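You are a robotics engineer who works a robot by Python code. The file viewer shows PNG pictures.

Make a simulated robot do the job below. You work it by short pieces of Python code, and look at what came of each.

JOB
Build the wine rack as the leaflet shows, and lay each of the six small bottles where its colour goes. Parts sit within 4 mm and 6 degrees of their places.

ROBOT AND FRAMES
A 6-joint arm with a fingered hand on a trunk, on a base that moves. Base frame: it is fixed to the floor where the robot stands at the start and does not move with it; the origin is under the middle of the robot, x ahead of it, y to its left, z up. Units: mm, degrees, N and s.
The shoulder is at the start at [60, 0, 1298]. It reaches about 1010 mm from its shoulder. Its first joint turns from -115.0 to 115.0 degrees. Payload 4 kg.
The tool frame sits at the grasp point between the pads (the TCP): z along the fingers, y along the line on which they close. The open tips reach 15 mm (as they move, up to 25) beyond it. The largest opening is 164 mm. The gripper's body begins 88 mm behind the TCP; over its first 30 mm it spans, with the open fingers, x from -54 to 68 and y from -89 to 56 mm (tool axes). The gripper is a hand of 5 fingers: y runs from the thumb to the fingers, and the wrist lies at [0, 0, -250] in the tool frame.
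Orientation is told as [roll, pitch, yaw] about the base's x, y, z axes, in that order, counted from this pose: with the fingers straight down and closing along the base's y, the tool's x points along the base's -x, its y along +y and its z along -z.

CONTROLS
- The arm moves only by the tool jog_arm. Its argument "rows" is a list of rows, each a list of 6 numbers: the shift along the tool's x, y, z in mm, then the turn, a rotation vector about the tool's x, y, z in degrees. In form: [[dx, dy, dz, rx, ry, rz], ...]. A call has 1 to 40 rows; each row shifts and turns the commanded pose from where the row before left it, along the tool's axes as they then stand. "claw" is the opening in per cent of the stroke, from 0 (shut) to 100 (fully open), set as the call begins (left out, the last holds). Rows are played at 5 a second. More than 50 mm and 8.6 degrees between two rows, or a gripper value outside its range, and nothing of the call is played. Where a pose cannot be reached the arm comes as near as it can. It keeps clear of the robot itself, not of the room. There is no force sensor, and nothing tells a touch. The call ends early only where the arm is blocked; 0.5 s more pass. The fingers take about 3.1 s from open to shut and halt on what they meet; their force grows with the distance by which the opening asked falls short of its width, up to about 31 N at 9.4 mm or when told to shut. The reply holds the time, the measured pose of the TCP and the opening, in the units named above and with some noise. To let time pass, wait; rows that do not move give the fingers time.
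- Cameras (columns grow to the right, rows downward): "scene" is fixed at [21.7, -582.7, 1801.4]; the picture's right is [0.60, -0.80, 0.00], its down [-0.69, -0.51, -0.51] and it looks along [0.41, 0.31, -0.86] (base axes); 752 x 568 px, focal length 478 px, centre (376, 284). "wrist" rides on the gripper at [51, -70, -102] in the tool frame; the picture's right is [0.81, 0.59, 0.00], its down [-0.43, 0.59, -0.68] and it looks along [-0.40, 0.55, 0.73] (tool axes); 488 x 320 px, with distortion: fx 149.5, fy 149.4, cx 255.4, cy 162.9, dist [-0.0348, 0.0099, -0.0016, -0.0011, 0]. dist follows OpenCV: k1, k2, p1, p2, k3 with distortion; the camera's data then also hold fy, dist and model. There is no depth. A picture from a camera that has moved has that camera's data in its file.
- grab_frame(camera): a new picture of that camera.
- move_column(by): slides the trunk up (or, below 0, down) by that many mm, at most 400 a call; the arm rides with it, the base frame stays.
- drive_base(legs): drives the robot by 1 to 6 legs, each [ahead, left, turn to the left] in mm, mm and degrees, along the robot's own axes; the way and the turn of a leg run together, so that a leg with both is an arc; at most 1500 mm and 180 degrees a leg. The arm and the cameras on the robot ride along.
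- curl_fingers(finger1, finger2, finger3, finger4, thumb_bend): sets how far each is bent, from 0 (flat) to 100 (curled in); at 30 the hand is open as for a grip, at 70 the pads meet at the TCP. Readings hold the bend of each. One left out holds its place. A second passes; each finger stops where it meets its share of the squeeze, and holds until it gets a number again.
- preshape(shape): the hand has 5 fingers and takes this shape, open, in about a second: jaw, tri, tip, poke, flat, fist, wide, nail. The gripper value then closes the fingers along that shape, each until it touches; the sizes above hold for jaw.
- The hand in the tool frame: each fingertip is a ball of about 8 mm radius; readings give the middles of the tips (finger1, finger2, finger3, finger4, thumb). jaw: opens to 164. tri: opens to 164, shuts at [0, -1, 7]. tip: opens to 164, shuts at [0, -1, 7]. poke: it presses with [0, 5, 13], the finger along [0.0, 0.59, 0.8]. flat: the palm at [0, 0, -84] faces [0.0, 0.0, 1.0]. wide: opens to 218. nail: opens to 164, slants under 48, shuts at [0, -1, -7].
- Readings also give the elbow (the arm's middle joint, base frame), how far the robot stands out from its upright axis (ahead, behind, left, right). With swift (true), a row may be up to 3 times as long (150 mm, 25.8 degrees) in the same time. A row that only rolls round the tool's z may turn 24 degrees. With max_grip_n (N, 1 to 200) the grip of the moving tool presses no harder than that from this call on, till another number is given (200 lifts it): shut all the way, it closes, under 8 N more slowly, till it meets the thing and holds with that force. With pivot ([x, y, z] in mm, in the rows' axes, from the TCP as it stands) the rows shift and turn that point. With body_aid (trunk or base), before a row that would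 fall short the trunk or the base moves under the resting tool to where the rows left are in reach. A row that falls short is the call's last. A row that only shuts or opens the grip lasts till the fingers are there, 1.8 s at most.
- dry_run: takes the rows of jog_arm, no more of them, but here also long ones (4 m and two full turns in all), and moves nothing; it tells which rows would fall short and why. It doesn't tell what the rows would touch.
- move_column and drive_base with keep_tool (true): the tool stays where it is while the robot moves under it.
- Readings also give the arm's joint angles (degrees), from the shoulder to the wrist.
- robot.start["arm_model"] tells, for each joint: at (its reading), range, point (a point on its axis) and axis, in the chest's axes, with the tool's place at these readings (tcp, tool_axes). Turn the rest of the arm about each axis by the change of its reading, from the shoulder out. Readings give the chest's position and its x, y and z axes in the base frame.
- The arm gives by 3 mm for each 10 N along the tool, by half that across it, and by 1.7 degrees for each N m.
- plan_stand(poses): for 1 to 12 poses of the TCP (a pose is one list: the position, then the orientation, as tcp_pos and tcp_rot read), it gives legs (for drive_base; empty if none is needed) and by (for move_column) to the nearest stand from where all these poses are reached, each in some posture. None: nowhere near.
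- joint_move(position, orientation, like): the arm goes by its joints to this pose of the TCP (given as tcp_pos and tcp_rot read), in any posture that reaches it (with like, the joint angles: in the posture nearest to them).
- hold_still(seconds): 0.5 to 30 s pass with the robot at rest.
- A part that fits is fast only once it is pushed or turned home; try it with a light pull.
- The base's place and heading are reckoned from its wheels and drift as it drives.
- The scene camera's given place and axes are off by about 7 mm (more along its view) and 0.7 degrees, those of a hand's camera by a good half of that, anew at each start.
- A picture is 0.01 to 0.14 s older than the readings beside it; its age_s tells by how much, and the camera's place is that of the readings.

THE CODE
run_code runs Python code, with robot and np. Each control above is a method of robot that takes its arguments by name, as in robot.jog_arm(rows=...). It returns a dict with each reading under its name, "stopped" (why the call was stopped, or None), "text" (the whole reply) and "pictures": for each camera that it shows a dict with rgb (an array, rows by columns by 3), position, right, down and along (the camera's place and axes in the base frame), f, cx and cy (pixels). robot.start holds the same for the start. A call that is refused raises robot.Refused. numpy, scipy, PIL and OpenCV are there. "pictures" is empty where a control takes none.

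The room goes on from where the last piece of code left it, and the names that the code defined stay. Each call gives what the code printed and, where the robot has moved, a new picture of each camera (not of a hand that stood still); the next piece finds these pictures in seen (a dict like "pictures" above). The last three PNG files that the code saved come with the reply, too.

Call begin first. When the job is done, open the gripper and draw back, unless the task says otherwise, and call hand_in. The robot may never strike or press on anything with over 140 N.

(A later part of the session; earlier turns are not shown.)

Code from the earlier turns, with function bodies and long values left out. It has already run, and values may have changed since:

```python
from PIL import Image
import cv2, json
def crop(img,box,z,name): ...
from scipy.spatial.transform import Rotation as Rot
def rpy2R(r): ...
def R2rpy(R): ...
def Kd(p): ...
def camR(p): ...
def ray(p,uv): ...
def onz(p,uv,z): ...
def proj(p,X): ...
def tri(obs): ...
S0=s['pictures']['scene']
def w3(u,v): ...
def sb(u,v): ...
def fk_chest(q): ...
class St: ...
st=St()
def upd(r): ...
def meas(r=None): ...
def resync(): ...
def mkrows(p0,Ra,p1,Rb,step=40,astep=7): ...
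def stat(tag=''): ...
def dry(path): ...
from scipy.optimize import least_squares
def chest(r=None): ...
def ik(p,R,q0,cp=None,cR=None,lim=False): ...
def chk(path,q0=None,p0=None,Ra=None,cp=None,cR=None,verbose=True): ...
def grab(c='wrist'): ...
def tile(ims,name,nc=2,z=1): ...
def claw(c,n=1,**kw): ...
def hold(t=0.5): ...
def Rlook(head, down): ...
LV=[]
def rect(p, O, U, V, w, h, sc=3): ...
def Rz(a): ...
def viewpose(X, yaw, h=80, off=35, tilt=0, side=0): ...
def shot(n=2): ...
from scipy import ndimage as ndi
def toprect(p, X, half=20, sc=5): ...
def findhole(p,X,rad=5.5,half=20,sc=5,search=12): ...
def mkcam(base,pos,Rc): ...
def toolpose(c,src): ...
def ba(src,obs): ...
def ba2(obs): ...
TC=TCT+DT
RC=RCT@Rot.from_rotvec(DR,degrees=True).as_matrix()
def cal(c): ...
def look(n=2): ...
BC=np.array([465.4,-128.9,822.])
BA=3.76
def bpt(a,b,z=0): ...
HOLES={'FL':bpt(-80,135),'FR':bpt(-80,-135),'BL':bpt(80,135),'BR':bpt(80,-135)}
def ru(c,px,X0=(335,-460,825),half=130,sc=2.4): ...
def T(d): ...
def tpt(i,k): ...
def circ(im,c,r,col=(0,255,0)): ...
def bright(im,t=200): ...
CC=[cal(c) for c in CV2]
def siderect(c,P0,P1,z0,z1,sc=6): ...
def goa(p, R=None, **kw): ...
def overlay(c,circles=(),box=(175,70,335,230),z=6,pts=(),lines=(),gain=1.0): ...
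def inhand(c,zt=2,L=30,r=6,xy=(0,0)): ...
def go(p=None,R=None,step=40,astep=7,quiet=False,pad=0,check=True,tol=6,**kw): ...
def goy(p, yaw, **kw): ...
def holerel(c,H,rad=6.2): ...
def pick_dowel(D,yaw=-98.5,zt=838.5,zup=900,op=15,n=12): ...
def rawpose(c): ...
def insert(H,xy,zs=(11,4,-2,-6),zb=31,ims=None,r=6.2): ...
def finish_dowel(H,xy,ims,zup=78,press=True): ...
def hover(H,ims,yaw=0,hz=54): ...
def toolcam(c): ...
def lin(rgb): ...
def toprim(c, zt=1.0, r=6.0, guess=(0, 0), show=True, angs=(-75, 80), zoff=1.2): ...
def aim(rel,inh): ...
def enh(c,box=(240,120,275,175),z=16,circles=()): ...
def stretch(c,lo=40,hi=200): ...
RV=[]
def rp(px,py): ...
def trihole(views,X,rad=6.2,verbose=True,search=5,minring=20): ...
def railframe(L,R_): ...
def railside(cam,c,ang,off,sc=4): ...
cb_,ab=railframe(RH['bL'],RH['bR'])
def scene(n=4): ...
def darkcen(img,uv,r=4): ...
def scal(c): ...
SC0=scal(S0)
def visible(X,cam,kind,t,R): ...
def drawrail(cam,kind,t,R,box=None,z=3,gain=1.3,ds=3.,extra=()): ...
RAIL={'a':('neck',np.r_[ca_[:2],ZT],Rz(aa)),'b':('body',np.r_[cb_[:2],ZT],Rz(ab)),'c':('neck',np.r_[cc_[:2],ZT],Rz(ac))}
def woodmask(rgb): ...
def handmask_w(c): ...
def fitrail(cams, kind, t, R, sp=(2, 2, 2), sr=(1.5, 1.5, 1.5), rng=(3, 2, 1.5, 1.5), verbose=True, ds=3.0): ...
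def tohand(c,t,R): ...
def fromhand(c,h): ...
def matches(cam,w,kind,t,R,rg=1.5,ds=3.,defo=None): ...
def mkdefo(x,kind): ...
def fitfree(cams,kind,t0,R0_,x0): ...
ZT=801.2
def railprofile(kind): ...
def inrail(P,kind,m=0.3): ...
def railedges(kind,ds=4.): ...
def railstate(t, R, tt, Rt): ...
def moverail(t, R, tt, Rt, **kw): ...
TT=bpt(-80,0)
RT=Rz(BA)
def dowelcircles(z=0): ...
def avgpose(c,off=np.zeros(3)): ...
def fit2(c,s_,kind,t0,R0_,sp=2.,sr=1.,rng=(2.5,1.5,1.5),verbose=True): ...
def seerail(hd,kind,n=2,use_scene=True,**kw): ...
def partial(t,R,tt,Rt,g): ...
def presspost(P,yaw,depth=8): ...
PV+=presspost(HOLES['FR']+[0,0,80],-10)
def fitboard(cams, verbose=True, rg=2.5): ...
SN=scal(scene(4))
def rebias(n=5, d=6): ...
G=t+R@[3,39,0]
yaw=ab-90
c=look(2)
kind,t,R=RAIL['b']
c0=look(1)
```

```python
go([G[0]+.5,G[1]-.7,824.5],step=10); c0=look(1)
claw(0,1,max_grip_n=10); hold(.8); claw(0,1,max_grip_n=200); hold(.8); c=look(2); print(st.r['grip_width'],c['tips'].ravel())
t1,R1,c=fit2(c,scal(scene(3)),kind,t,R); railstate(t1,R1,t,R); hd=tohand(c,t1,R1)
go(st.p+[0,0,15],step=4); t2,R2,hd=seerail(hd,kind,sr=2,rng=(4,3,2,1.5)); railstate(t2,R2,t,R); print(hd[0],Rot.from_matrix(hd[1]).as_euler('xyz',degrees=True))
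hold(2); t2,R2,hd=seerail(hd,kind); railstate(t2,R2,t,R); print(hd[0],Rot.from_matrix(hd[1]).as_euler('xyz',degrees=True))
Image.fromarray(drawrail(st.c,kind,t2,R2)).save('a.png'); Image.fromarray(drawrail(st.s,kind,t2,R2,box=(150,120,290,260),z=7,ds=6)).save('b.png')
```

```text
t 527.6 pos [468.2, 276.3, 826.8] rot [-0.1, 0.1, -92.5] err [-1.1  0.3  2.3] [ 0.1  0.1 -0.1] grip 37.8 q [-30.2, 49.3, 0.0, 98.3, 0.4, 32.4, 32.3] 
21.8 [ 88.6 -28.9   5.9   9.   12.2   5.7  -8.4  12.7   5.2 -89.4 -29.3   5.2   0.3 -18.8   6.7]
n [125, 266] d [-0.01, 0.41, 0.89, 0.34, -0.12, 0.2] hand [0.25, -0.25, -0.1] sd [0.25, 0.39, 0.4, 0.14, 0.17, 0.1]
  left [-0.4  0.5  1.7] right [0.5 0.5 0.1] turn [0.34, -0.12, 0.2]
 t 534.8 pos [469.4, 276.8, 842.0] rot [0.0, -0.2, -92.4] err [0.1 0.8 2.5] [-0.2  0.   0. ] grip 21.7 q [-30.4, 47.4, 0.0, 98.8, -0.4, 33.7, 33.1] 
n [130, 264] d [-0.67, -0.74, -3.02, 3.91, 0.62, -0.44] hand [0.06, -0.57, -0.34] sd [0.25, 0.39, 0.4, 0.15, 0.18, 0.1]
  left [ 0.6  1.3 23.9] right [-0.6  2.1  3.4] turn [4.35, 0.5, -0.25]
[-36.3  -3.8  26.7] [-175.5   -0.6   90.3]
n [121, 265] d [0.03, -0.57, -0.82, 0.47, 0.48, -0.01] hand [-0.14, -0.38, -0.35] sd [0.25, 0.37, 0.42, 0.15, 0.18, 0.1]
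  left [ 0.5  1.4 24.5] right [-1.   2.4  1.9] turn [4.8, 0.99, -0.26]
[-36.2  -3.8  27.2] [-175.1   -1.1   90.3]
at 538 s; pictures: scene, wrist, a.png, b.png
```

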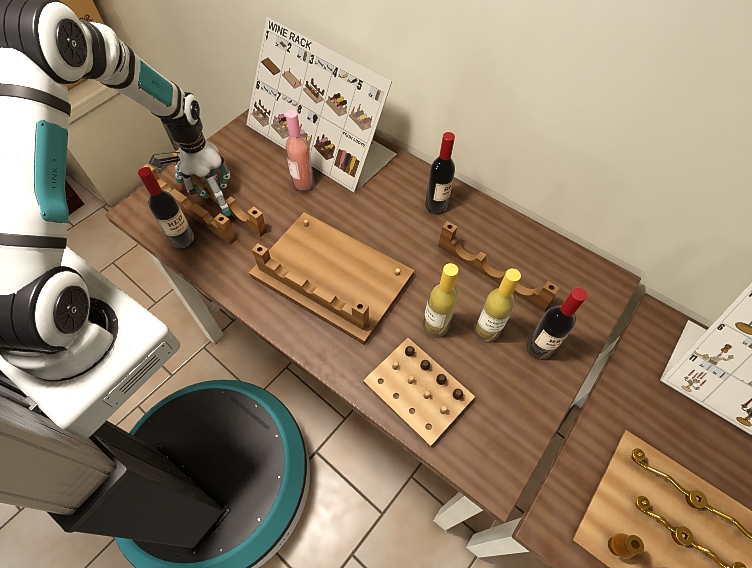

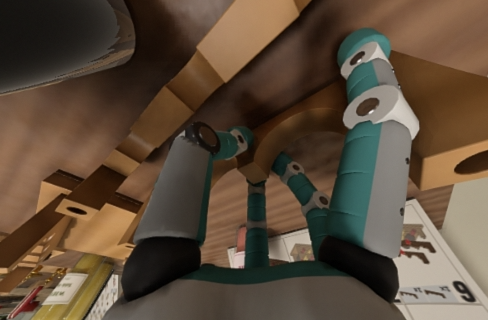

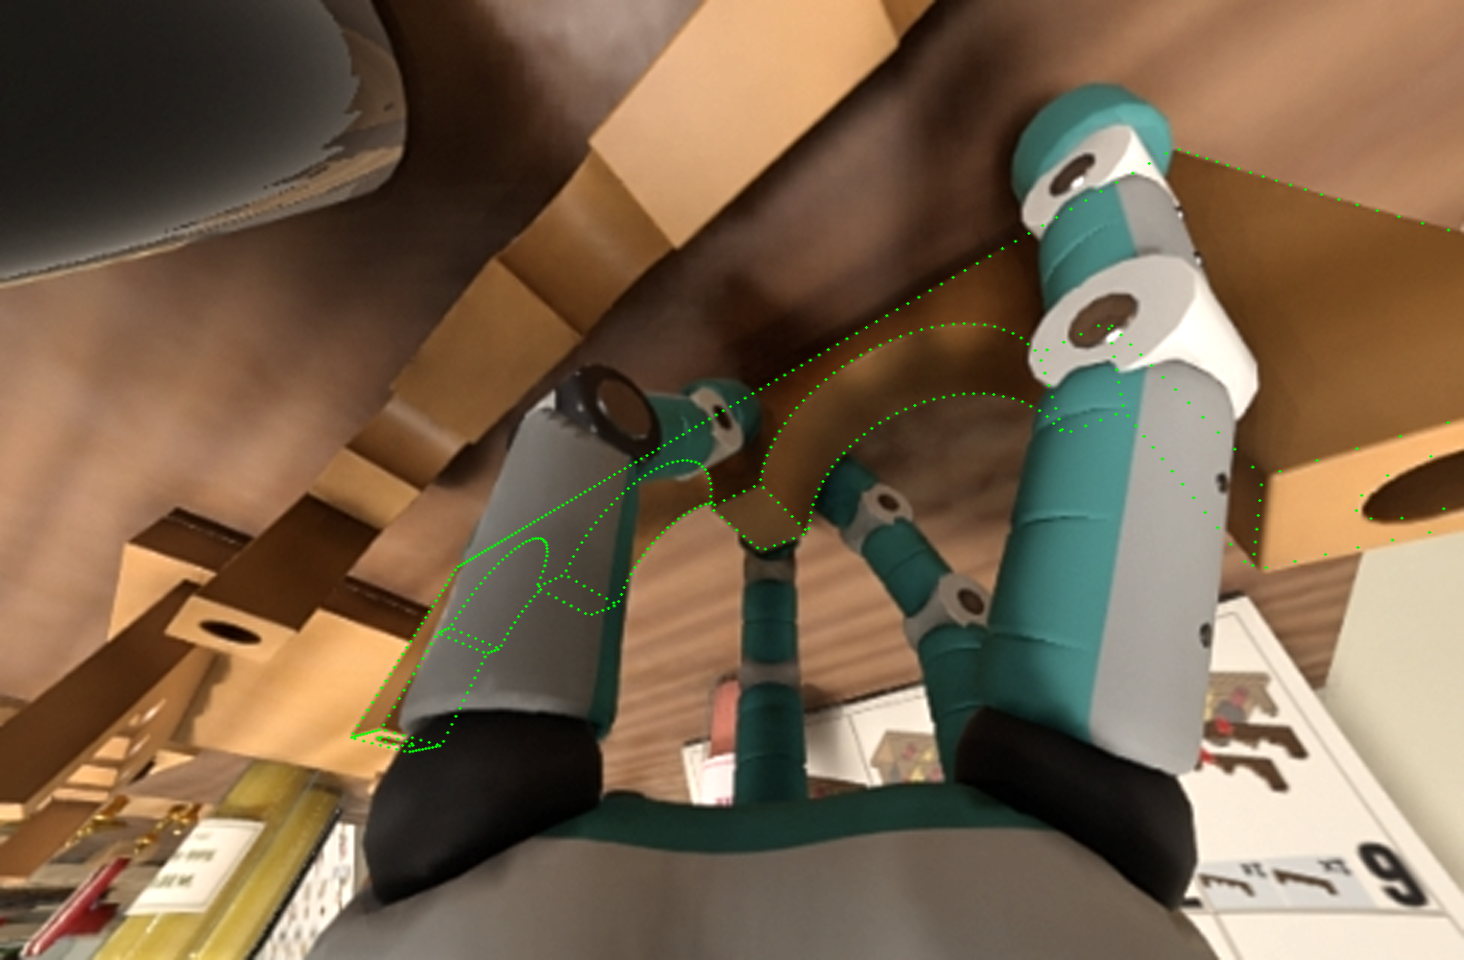

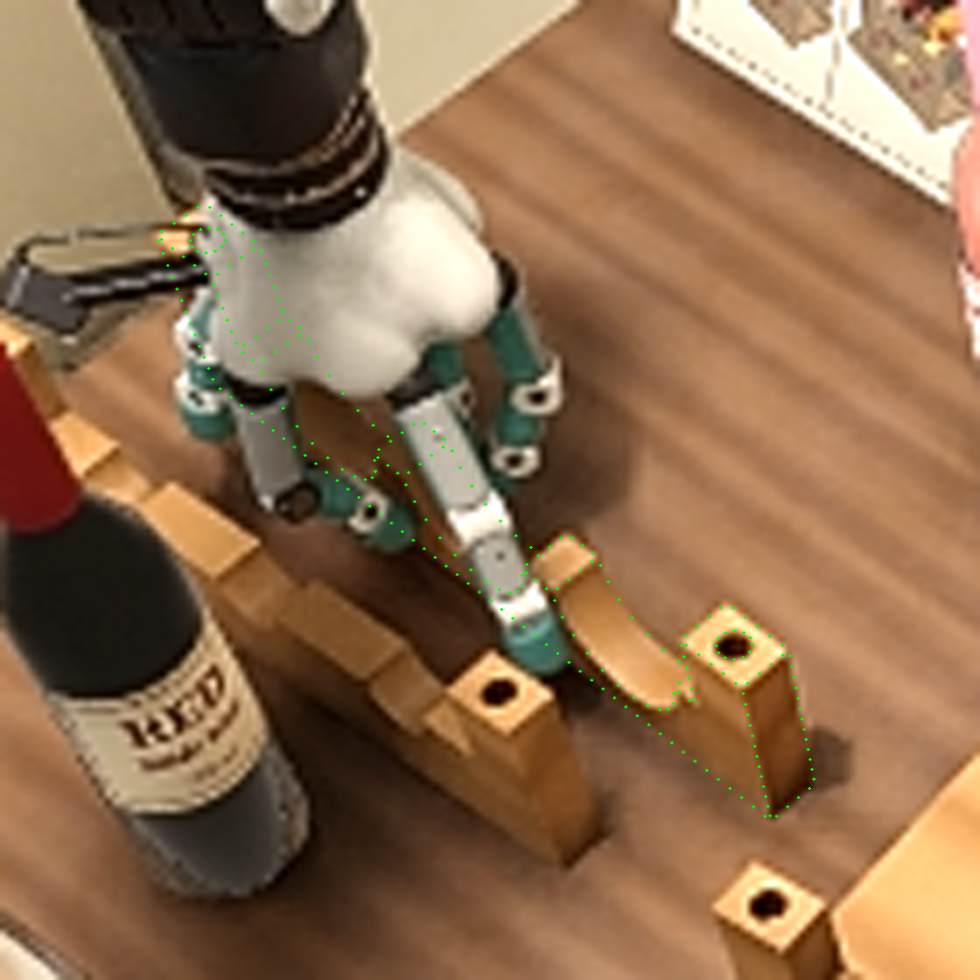

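```python
print(st.c['tips'].ravel())
for i in range(2):
    go(st.p+[0,0,6],step=2); t2,R2,hd=seerail(hd,kind,sr=2,rng=(4,3,2,1.5)); railstate(t2,R2,t,R); print(hd[0],Rot.from_matrix(hd[1]).as_euler('xyz',degrees=True),st.c['tips'].ravel())
Image.fromarray(drawrail(st.c,kind,t2,R2,z=2)).save('a.png')
```

```text
[ 88.6 -28.9   5.9   9.   12.2   5.7  -9.1  12.6   6.5 -89.4 -29.3   5.2   0.3 -18.8   6.7]
 t 538.8 pos [469.8, 276.6, 846.5] rot [0.0, -0.2, -92.4] err [0.5 0.6 1. ] [-0.2  0.   0. ] grip 21.5 q [-30.4, 46.8, 0.0, 98.9, -0.4, 34.2, 33.2] 
n [130, 264] d [-0.11, 0.07, 0.57, -0.78, 0.67, 0.41] hand [-0.22, -0.18, -0.24] sd [0.26, 0.37, 0.41, 0.14, 0.18, 0.1]
  left [ 0.1  1.9 27.8] right [0.3 2.5 9.2] turn [3.95, 1.68, 0.11]
[-36.3  -4.   26.3] [-175.8   -1.7   89.9] [ 88.6 -28.9   5.9  10.2  12.4   6.2  -9.1  12.6   6.5 -89.4 -29.3   5.2   0.3 -18.8   6.7]
 t 541.0 pos [469.9, 277.0, 852.7] rot [0.0, -0.2, -92.4] err [0.6 1.  1.2] [-0.2  0.   0. ] grip 21.4 q [-30.4, 46.1, 0.0, 99.1, -0.3, 34.6, 33.2] 
n [124, 256] d [-0.42, -0.34, -1.04, 0.58, 0.32, -0.1] hand [-0.5, -0.32, -0.45] sd [0.26, 0.37, 0.41, 0.14, 0.19, 0.1]
  left [-0.1  1.8 34.7] right [-0.3  2.7 13.4] turn [4.52, 2.03, 0.03]
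[-36.   -4.1  26.9] [-175.3   -2.1   89.9] [ 88.6 -28.9   5.9  10.2  12.4   6.2  -9.4  12.2   6.8 -89.4 -29.3   5.2   0.3 -18.8   6.7]
at 542 s; pictures: scene, wrist, a.png
```

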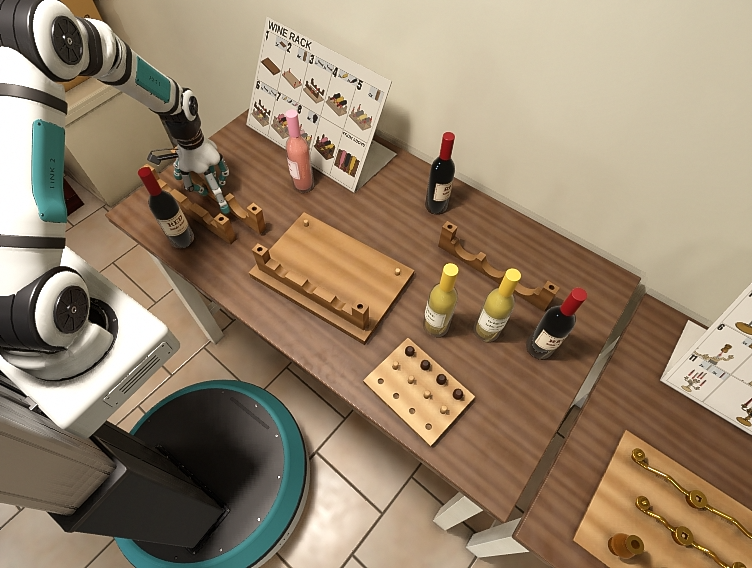

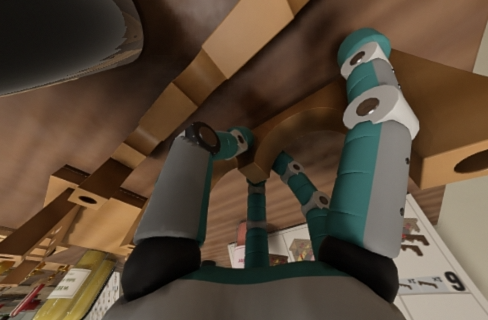

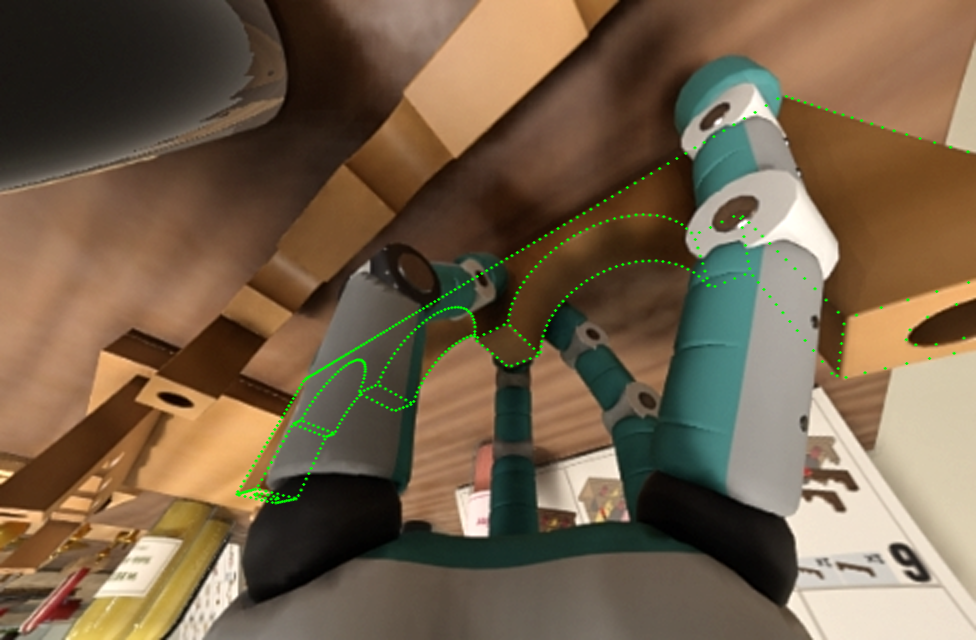

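```python
moverail(t2,R2,np.r_[t2[:2],850],Rz(ab),step=10,astep=2); go(st.p+[0,0,55],step=20)
t2,R2,hd=seerail(hd,kind,1,sr=2,rng=(4,3,2,1.5)); print(hd[0],Rot.from_matrix(hd[1]).as_euler('xyz',degrees=True))
moverail(t2,R2,np.array([480,-110,905.]),Rz(BA),step=25)
TT=bpt(80,0); t,R,hd=seerail(hd,kind,1,sr=2,rng=(4,3,2,1.5)); print(hd[0],Rot.from_matrix(hd[1]).as_euler('xyz',degrees=True))
moverail(t,R,TT+[0,0,45],RT,step=20); t,R,hd=seerail(hd,kind); railstate(t,R,TT,RT); print(hd[0],Rot.from_matrix(hd[1]).as_euler('xyz',degrees=True))
moverail(t,R,TT+[0,0,22],RT,step=8); t,R,hd=seerail(hd,kind); railstate(t,R,TT,RT); print(hd[0],Rot.from_matrix(hd[1]).as_euler('xyz',degrees=True))
Image.fromarray(drawrail(st.c,kind,t,R,z=2,extra=dowelcircles())).save('a.png'); Image.fromarray(drawrail(st.s,kind,t,R,box=(270,160,430,310),z=7,ds=6,extra=dowelcircles())).save('b.png')
```

```text
t 542.6 pos [470.0, 278.8, 875.5] rot [2.2, -4.8, -92.4] err [1.5 0.8 2. ] [-0.3 -0.2  0.1] grip 21.4 q [-32.8, 44.0, 0.0, 98.8, -8.2, 38.5, 41.7] 
 t 543.6 pos [468.2, 279.7, 930.4] rot [2.2, -4.8, -92.4] err [-0.3  1.7  1.9] [-0.3 -0.2  0.1] grip 21.4 q [-32.9, 37.7, 0.0, 99.8, -7.3, 43.7, 40.7] 
n [128, 246] d [0.22, -0.21, -0.61, 0.43, 0.03, 0.07] hand [-0.14, -0.28, -0.25] sd [0.25, 0.39, 0.37, 0.13, 0.19, 0.1]
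[-35.8  -3.8  27.2] [-174.9   -2.1   89.9]
 t 547.7 pos [479.5, -71.8, 930.0] rot [1.9, -5.4, -86.6] err [-0.7  0.6  2. ] [-0.5  0.1 -0.2] grip 21.6 q [6.2, 29.1, 0.0, 115.5, -9.1, 32.9, -2.2] 
n [131, 342] d [-0.87, -0.71, -0.51, 0.13, -0.18, -0.31] hand [-0.42, -0.54, -0.52] sd [0.28, 0.29, 0.43, 0.14, 0.17, 0.1]
[-35.9  -4.2  27.2] [-174.8   -2.    90.3]
 t 549.6 pos [545.7, -83.3, 890.9] rot [1.9, -5.1, -86.1] err [-1.6  1.4  1.6] [-0.4  0.2 -0.3] grip 21.6 q [6.7, 41.1, 0.0, 101.5, -8.0, 34.7, -4.2] 
n [119, 364] d [-0.34, -0.09, -0.93, 0.49, 0.16, 0.32] hand [-0.72, -0.09, -0.42] sd [0.3, 0.28, 0.45, 0.16, 0.18, 0.11]
  left [-0.7  0.8 44.8] right [ 0.2  0.8 41.9] turn [0.6, 0.04, 0.2]
[-35.8  -3.9  27.8] [-174.2   -2.1   90. ]
 t 551.2 pos [547.1, -84.4, 868.6] rot [2.2, -5.5, -86.1] err [-0.6  0.8  1. ] [-0.2 -0.1 -0.1] grip 21.6 q [6.6, 43.7, 0.0, 100.9, -9.1, 32.4, -3.0] 
n [129, 376] d [-0.97, 0.14, 0.15, -0.12, 0.16, -0.03] hand [-0.68, 0.1, -0.39] sd [0.3, 0.27, 0.44, 0.15, 0.18, 0.1]
  left [ 0.5 -0.  22.9] right [ 1.4 -0.  21.9] turn [0.21, 0.03, 0.17]
[-35.9  -4.3  27.2] [-174.3   -2.3   90. ]
at 552 s; pictures: scene, wrist, a.png, b.png
```

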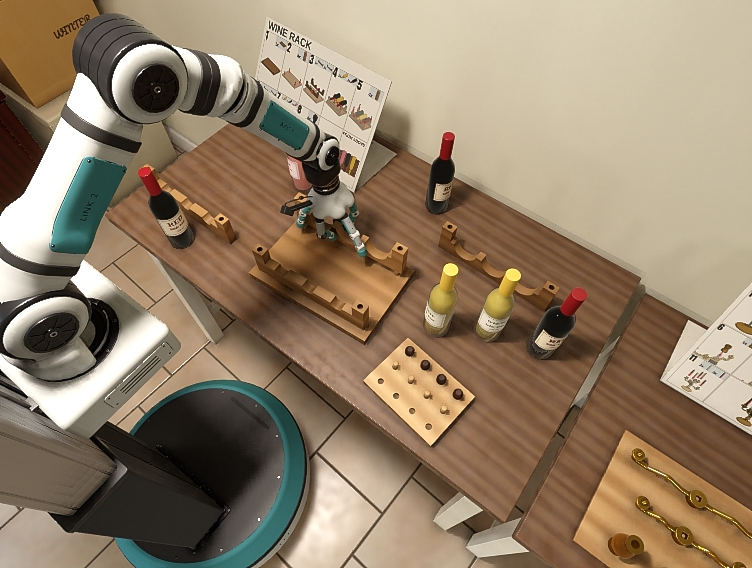

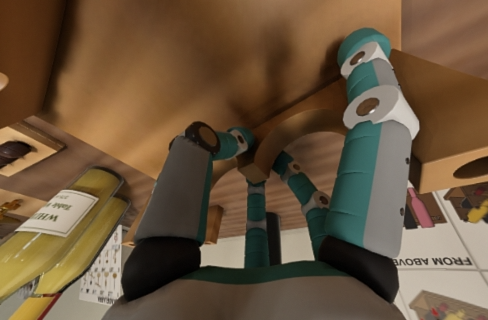

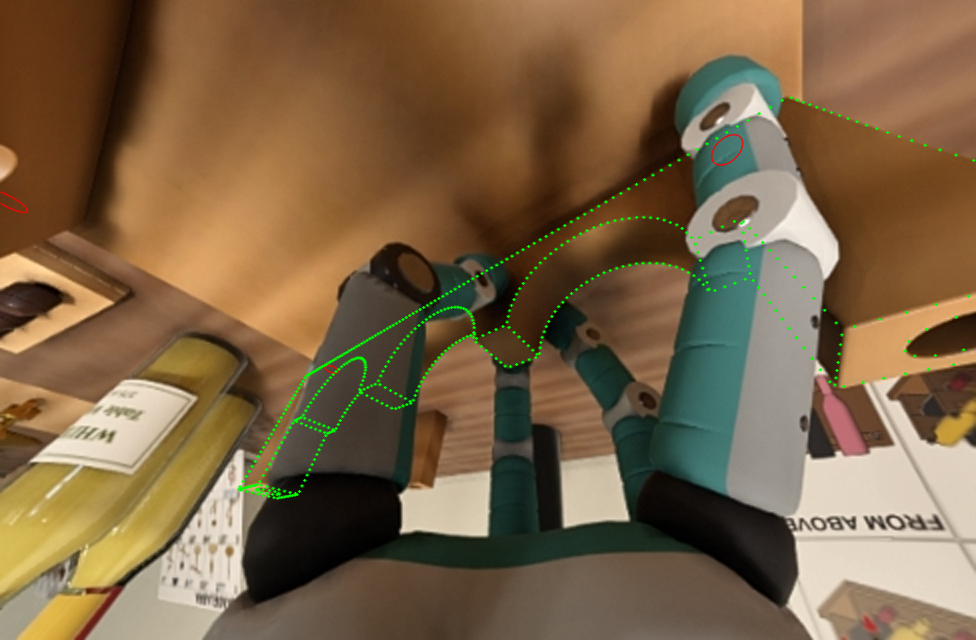

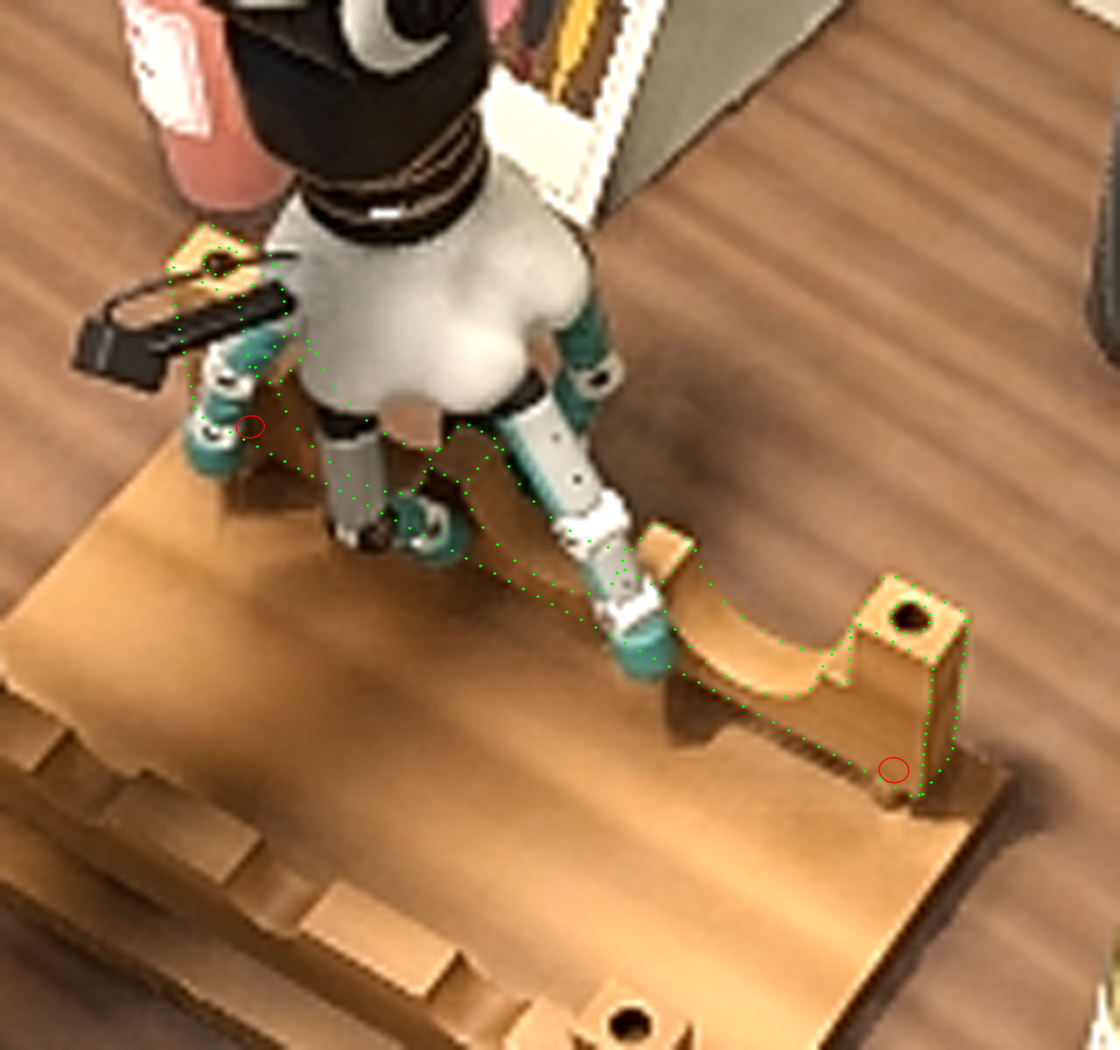

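```python
def lower_rail(t,R,hd,kind,TT,RT,steps=(3,3,4)):
    moverail(t,R,*partial(t,R,TT+[0.2,0,18],RT,.8),step=3,quiet=True); t,R,hd=seerail(hd,kind,2,verbose=False); o=railstate(t,R,TT,RT)
    if max(np.abs(o[0][:2]).max(),np.abs(o[1][:2]).max())>.9:
        moverail(t,R,*partial(t,R,TT+[0.2,0,17.5],RT,.6),quiet=True); t,R,hd=seerail(hd,kind,2,verbose=False); o=railstate(t,R,TT,RT)
    for dz in steps:
        go(st.p-[0,0,dz],step=1.5,quiet=True); t,R,hd=seerail(hd,kind,2,verbose=False); o=railstate(t,R,TT,RT)
        if abs(o[0][2]-o[1][2])>4: break
    return t,R,hd
t,R,hd=lower_rail(t,R,hd,kind,TT,RT)
```

```text
left [ 1.1  0.3 18.6] right [ 2.5  0.3 16.8] turn [0.39, 0.02, 0.3]
  left [-0.  0. 18.] right [-0.1  0.  16.8] turn [0.24, 0.18, -0.02]
  left [-0.  -1.1 15.3] right [-1.3 -1.1 15. ] turn [0.07, 0.65, -0.27]
  left [-0.3 -1.  12.4] right [-0.4 -1.   9.3] turn [0.65, 0.4, -0.01]
  left [-1.  -0.7  9.2] right [-1.  -0.7  7. ] turn [0.47, 0.34, -0.02]
at 559 s; pictures: scene, wrist
```

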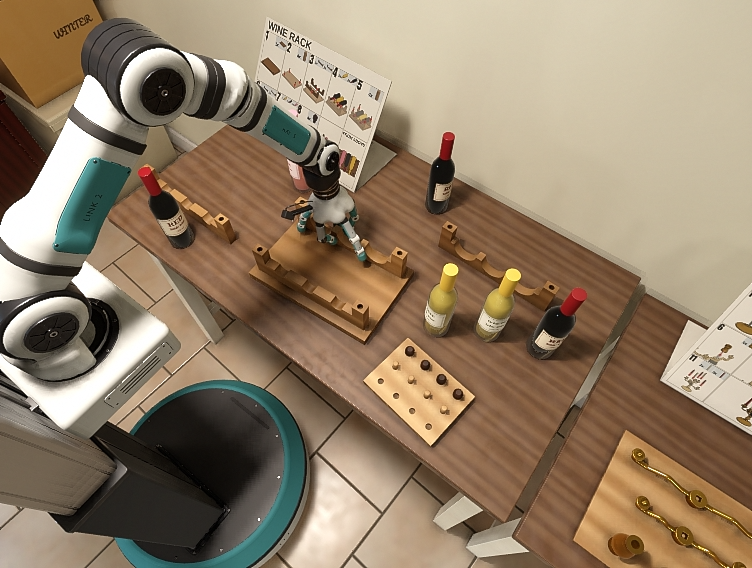

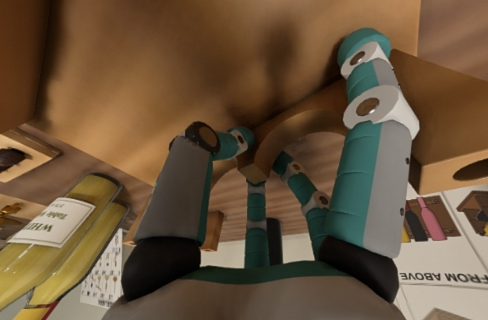

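```python
go(st.p+[0.4,0.4,-6],step=2,quiet=True); t,R,hd=seerail(hd,kind,2,verbose=False); o=railstate(t,R,TT,RT)
go(st.p+[0,0,-2],Rot.from_rotvec(RT@[3.5,0,0],degrees=True).as_matrix()@st.R,astep=1.2); t,R,hd=seerail(hd,kind,2,verbose=False,sr=3,rng=(4,3,2,1.5)); o=railstate(t,R,TT,RT)
claw(23,2); hold(.6); go(st.p+[0,0,45],step=10); go([st.p[0]-15,st.p[1],965],[0,0,-86]); claw(0,1); hold(.8)
def presspost(P,yaw,depth=6):
    goy([P[0],P[1],P[2]+60],yaw,quiet=True); c=look(2); 
    go([P[0],P[1],P[2]+25],step=12,quiet=True); go([P[0],P[1],P[2]+18-depth],step=3,quiet=True,tol=16); d=look(1); print('press',rawpose(d)-P,d['tips'][[1,2,4],2])
    go([P[0],P[1],P[2]+60],step=12,quiet=True); return [c,look(2)]
go([520,-70,965],[0,0,-10]); PV=presspost(HOLES['BL']+[0,0,81],0)
go([530,-130,965],[0,0,-20]); PV+=presspost(HOLES['BR']+[0,0,81],-30)
go([560,-200,975],[0,0,-54]); PV.append(look(2)); go([560,-100,975],[0,0,-54]); PV.append(look(2))
for x in PV[-2:]:
    t,R,_=fit2(x,None,'body',TT,RT); railstate(t,R,TT,RT)
tile([drawrail(x,'body',TT,RT,z=2) for x in PV[-2:]],'a.png')
```

```text
left [-0.4 -1.   3.4] right [-0.8 -1.   2. ] turn [0.31, 0.34, -0.08]
 t 561.9 pos [547.1, -86.6, 847.3] rot [2.1, -2.7, -86.6] err [ 0.3 -1.6  2.6] [-0.5  0.  -0.3] grip 22.1 q [8.0, 46.6, 0.0, 99.5, -4.1, 31.4, -8.0] 
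  left [ 0.3 -0.4  1.1] right [ 0.1 -0.4  1.2] turn [-0.01, 0.42, -0.05]
 t 566.3 pos [545.6, -85.2, 892.9] rot [2.3, -2.4, -86.5] err [-1.2 -0.2  3.2] [-0.2 -0.1 -0.1] grip 38.5 q [8.1, 40.9, 0.0, 101.4, -3.2, 34.9, -9.0] 
 t 567.1 pos [528.6, -83.6, 965.9] rot [-0.3, -0.1, -86.0] err [-3.2  1.4  0.9] [-0.1  0.3 -0. ] grip 38.6 q [9.0, 32.4, 0.0, 102.4, -0.2, 45.3, -12.8] 
 t 572.4 pos [517.6, -69.5, 966.9] rot [-0.1, 0.0, -10.2] err [-2.4  0.5  1.9] [-0.1  0.  -0.2] grip 0.0 q [7.7, 30.6, 0.0, 105.3, 0.0, 44.1, -87.5] 
press [ 0.1  0.1 18.8] [ 9.6 10.3  5.3]
 t 580.6 pos [529.7, -129.3, 967.1] rot [0.0, -0.2, -19.8] err [-0.3  0.7  2.1] [-0.1 -0.2  0.2] grip 0.0 q [13.8, 33.1, 0.0, 100.9, 0.0, 45.7, -83.9] 
press [ 0.8 -1.1 18.4] [ 9.6 10.5  5.3]
 t 589.3 pos [558.1, -199.9, 976.2] rot [0.2, -0.1, -54.2] err [-1.9  0.1  1.2] [ 0.  -0.2 -0.2] grip 0.0 q [19.8, 38.5, 0.0, 90.0, 0.1, 51.2, -55.6] 
 t 591.0 pos [558.0, -99.3, 977.6] rot [0.1, -0.2, -54.1] err [-2.   0.7  2.6] [-0.1 -0.2 -0.1] grip 0.0 q [10.1, 34.9, 0.0, 96.1, 0.0, 48.6, -46.0] 
n [364, 0] d [0.95, 0.19, 0.59, 0.22, 0.29, 0.23] hand [-0.05, -0.01, -0.03] sd [0.49, 0.49, 0.52, 0.18, 0.15, 0.11]
  left [0.3 0.3 1.1] right [1.4 0.3 0.1] turn [0.22, 0.29, 0.23]
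n [485, 0] d [0.31, -0.15, 1.54, 0.12, 0.21, 0.29] hand [-0.02, 0.01, -0.08] sd [0.48, 0.48, 0.49, 0.2, 0.15, 0.1]
  left [-0.4 -0.1  1.8] right [ 0.9 -0.1  1.3] turn [0.12, 0.21, 0.29]
at 592 s; pictures: scene, wrist, a.png
```

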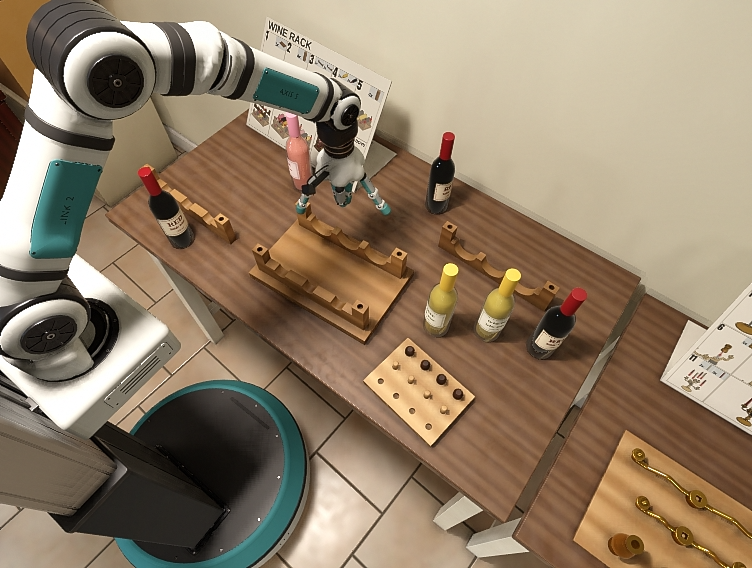

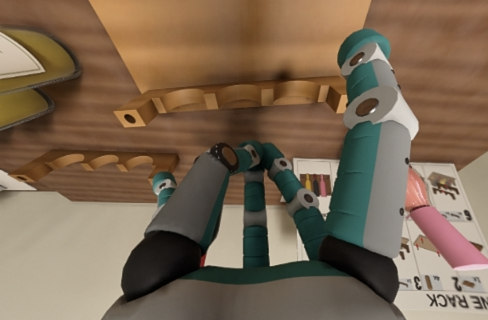

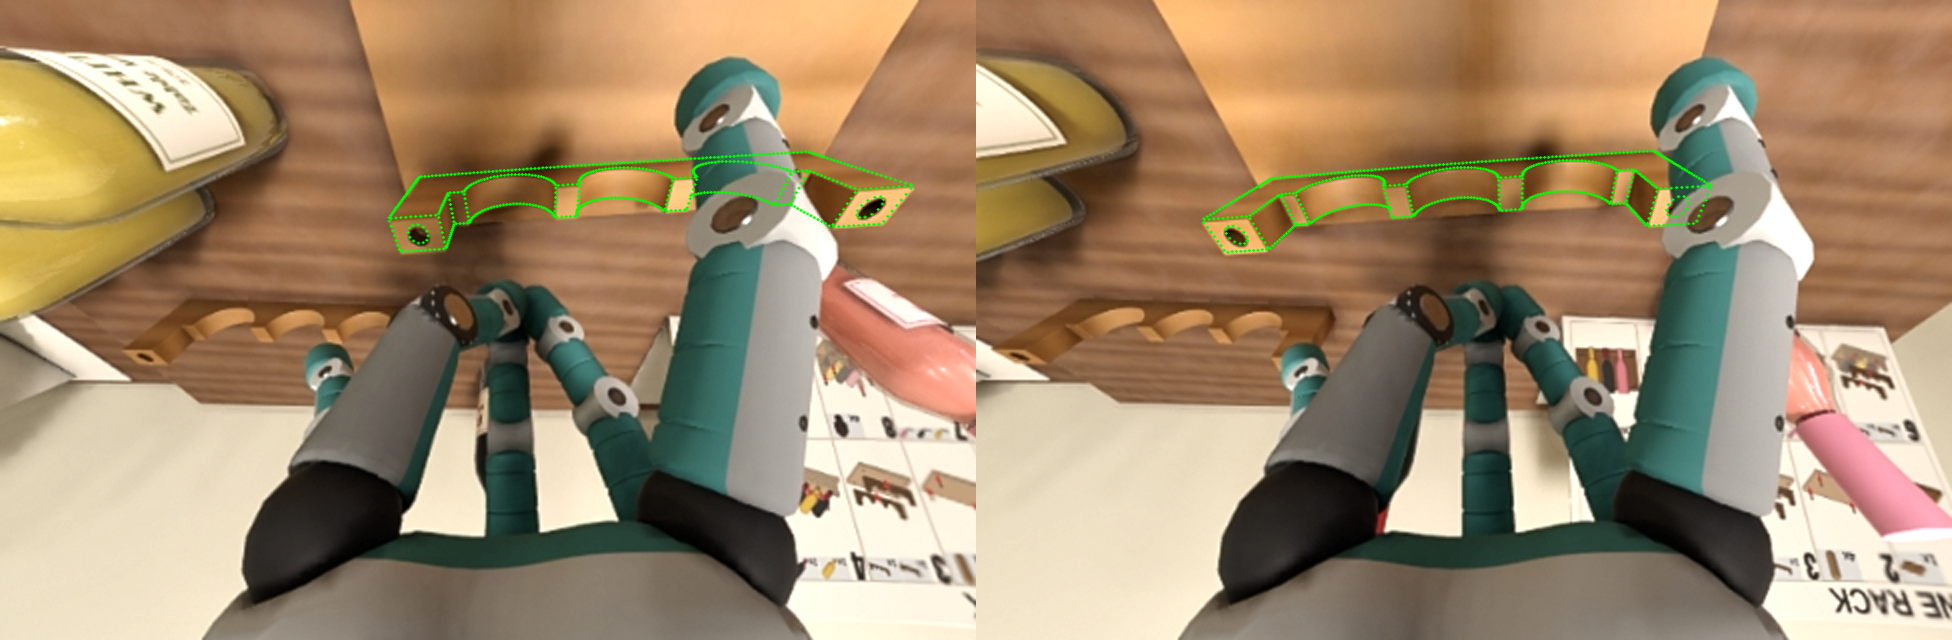

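```python
def capcenter(img,uv,col):
    # centroid of the bright top face of a cap in the scene picture
    x0,y0=int(uv[0]),int(uv[1]); r=11; p=img[y0-r:y0+r+1,x0-r:x0+r+1].astype(float); c0=p[r,r]
    m=np.linalg.norm(p-c0,axis=2)<col; lab,_=ndi.label(m); m=lab==lab[r,r]; yy,xx=np.nonzero(m); return np.array([x0-r+xx.mean(),y0-r+yy.mean()]),m.sum()
BUV=dict(pink=(291.5,113.5),red1=(145,172),red2=(448.5,136),y1=(450.5,269.5),y2=(513,275),red3=(579.5,294))
BOT={}
for k,uv in BUV.items():
    u,n=capcenter(S0['rgb'],uv,32); BUV[k]=u; BOT[k]=onz(SC0,u,1045); print(k,u,n,BOT[k])
def bottleside(cam,P,sc=3):
    d=np.array(P[:2])-cam['position'][:2]; d/=np.linalg.norm(d); U=np.array([d[1],-d[0],0])
    im=rect(cam,np.r_[P[:2],ZT+270]-U*50,U,[0,0,-1],100,290,sc)
    for z in range(0,270,20): cv2.line(im,(0,int((270-z)*sc)),(15,int((270-z)*sc)),(0,255,0)); cv2.putText(im,str(z),(16,int((270-z)*sc)+4),0,.4,(255,255,255))
    for x_ in (-30,0,30): cv2.line(im,(int((50+x_)*sc),0),(int((50+x_)*sc),20),(0,255,0));cv2.line(im,(int((50+x_)*sc),290*sc-20),(int((50+x_)*sc),290*sc),(0,255,0))
    return im
st.usecmd=False
LVc=dict(LV[-1]); Lc=mkcam(LVc,toolpose(LVc,'pic')[0]+toolpose(LVc,'pic')[1]@TC,toolpose(LVc,'pic')[1]@RC)
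tile([bottleside(Lc,BOT['red2']),bottleside(RV[0],BOT['pink']),bottleside(RV[4],BOT['pink']),bottleside(RV[1],BOT['red1']),bottleside(CC[11],BOT['pink']),bottleside(CC[7],BOT['red2'])],'a.png',6)
```

```text
pink [290.8 113. ] 82 [ 642.8  114.5 1045. ]
red1 [144.  171.5] 79 [ 321.4  237.7 1045. ]
red2 [448.3 136.1] 56 [ 796.  -215.7 1045. ]
y1 [450.3 269.6] 127 [ 496.2 -405.8 1045. ]
y2 [512.9 274.7] 126 [ 555.3 -504.  1045. ]
red3 [578.9 293.7] 142 [ 590.4 -618.6 1045. ]
at 592 s; pictures: a.png
```

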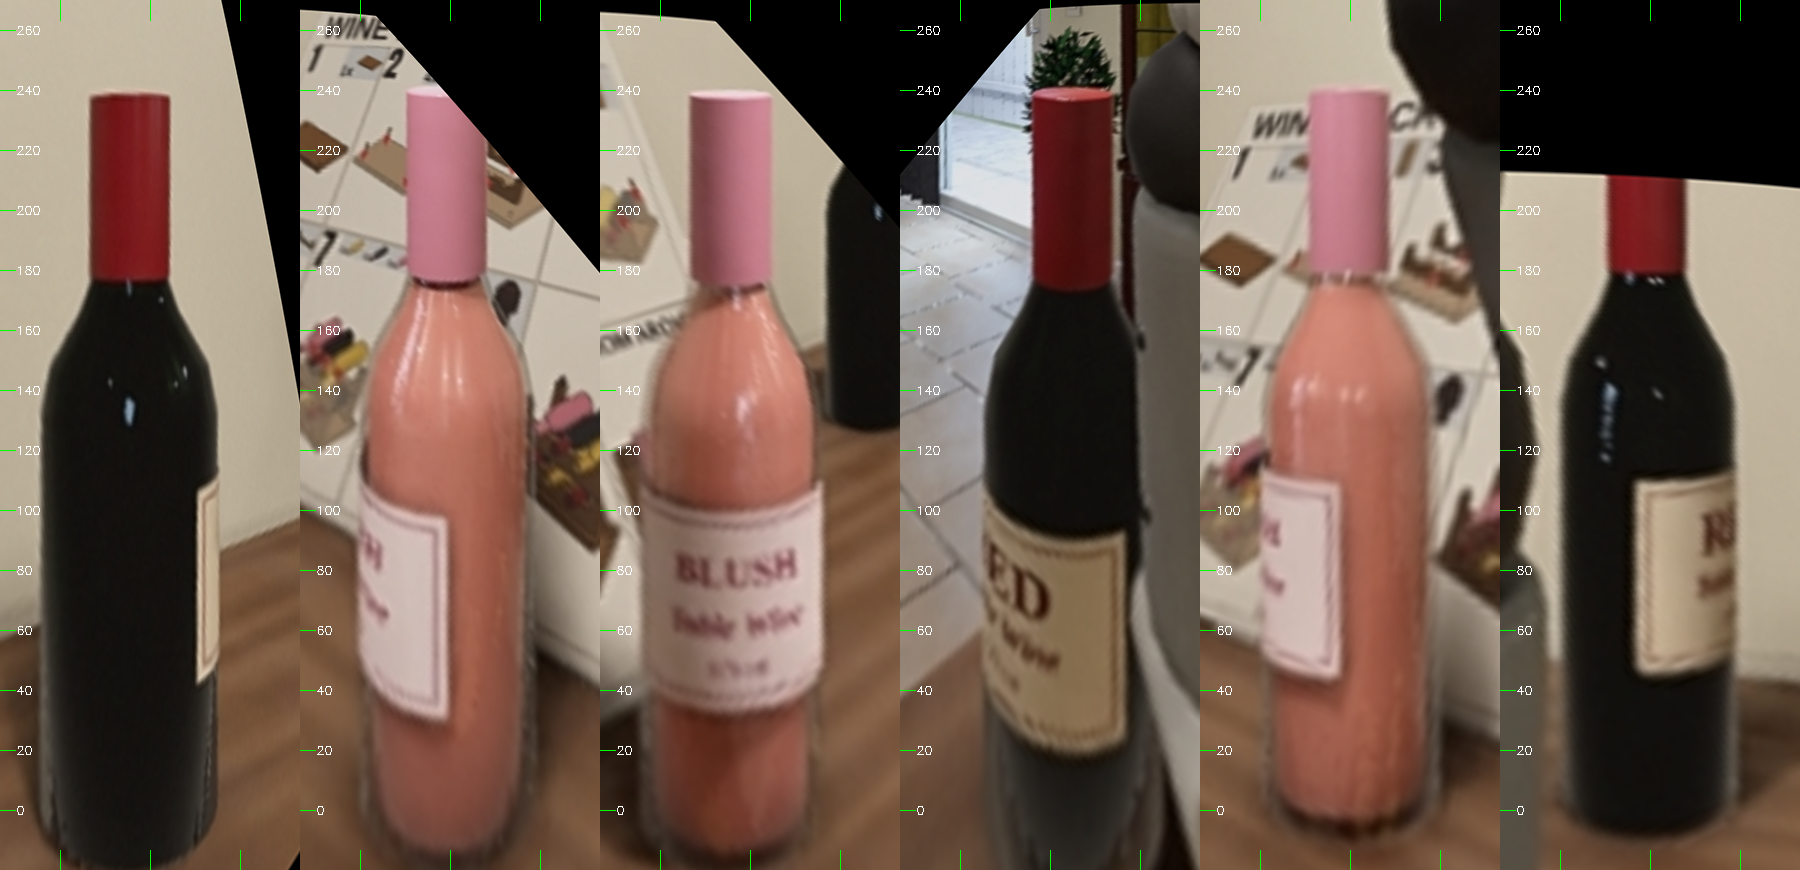

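```python
go([450,-130,1080],[0,0,-54]); upd(robot.preshape(shape='jaw')); hold(.5)
ims=[];sims=[]
def curl(**kw):
    r=upd(robot.curl_fingers(**kw)); return r
for b in (10,20,30,40,50,60,70,80,90,100):
    curl(finger1=b); r=hold(.7); print(b,r['fingertips'][0],r['bend'],r['grip_width'])
    if b in (80,100): ims.append(grab()['rgb'])
curl(finger4=100); r=hold(1.5); print(r['fingertips'],r['bend']); ims.append(grab()['rgb'])
curl(finger1=30,finger4=30); hold(1.5)
for b in (40,45,50,55,60):
    curl(finger2=b,finger3=b,thumb_bend=b); r=hold(.7); print(b,r['fingertips'],r['bend'],r['grip_width'])
ims.append(grab()['rgb'])
tile(ims,'a.png',2,1.8)
```

```text
t 592.9 pos [445.1, -128.6, 1081.3] rot [0.1, -0.2, -54.1] err [-4.9  1.4  1.3] [-0.1 -0.2 -0.1] grip 0.0 q [16.3, 11.9, 0.0, 113.3, 0.1, 54.5, -52.1] 
10 [107.6, -34.8, -8.3] [10.0, 30.0, 30.0, 29.0, 27.0] 107.2
20 [97.7, -31.1, 0.5] [20.0, 30.0, 30.0, 29.0, 25.0] 99.1
30 [86.7, -28.6, 7.2] [30.0, 30.0, 30.0, 29.0, 26.0] 91.3
40 [65.9, -21.5, 6.3] [40.0, 30.0, 30.0, 29.0, 31.0] 80.1
50 [47.0, -15.4, 6.7] [50.0, 30.0, 30.0, 29.0, 31.0] 73.2
60 [26.9, -8.8, 7.0] [60.0, 30.0, 30.0, 29.0, 31.0] 70.5
70 [7.6, -1.6, 6.4] [70.0, 30.0, 30.0, 29.0, 32.0] 72.8
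80 [-7.5, 3.1, -9.1] [80.0, 30.0, 30.0, 29.0, 32.0] 79.0
90 [-16.9, 6.3, -27.4] [90.0, 30.0, 30.0, 29.0, 32.0] 88.3
100 [-19.5, 7.0, -47.3] [100.0, 30.0, 30.0, 29.0, 32.0] 97.5
[[-19.5, 7.0, -47.3], [52.3, 73.7, 6.4], [-53.1, 72.2, 6.1], [11.5, 3.8, -6.0], [0.1, -90.1, 5.0]] [100.0, 30.0, 30.0, 80.0, 32.0]
40 [[85.7, -28.3, 7.5], [40.9, 56.6, 6.5], [-41.5, 55.7, 7.0], [-84.7, -27.0, 6.6], [0.3, -69.3, 7.4]] [30.0, 40.0, 40.0, 30.0, 38.0] 79.9
45 [[85.7, -28.3, 7.5], [36.0, 49.0, 6.2], [-35.7, 48.1, 7.1], [-84.7, -27.0, 6.6], [-0.2, -58.5, 6.9]] [30.0, 45.0, 45.0, 30.0, 41.0] 76.2
50 [[85.7, -28.3, 7.5], [29.5, 40.7, 6.2], [-29.2, 40.2, 7.3], [-84.7, -27.0, 6.6], [-0.3, -48.5, 7.5]] [30.0, 50.0, 50.0, 30.0, 50.0] 72.9
55 [[85.7, -28.3, 7.5], [23.7, 31.1, 6.2], [-22.5, 32.6, 7.1], [-84.7, -27.0, 6.6], [-0.9, -38.3, 7.6]] [30.0, 55.0, 55.0, 30.0, 55.0] 70.8
60 [[85.7, -28.3, 7.5], [17.4, 22.6, 6.1], [-17.7, 23.3, 6.8], [-84.7, -27.0, 6.6], [-0.2, -29.1, 7.5]] [30.0, 60.0, 60.0, 30.0, 60.0] 70.5
at 625 s; pictures: scene, wrist, a.png
```

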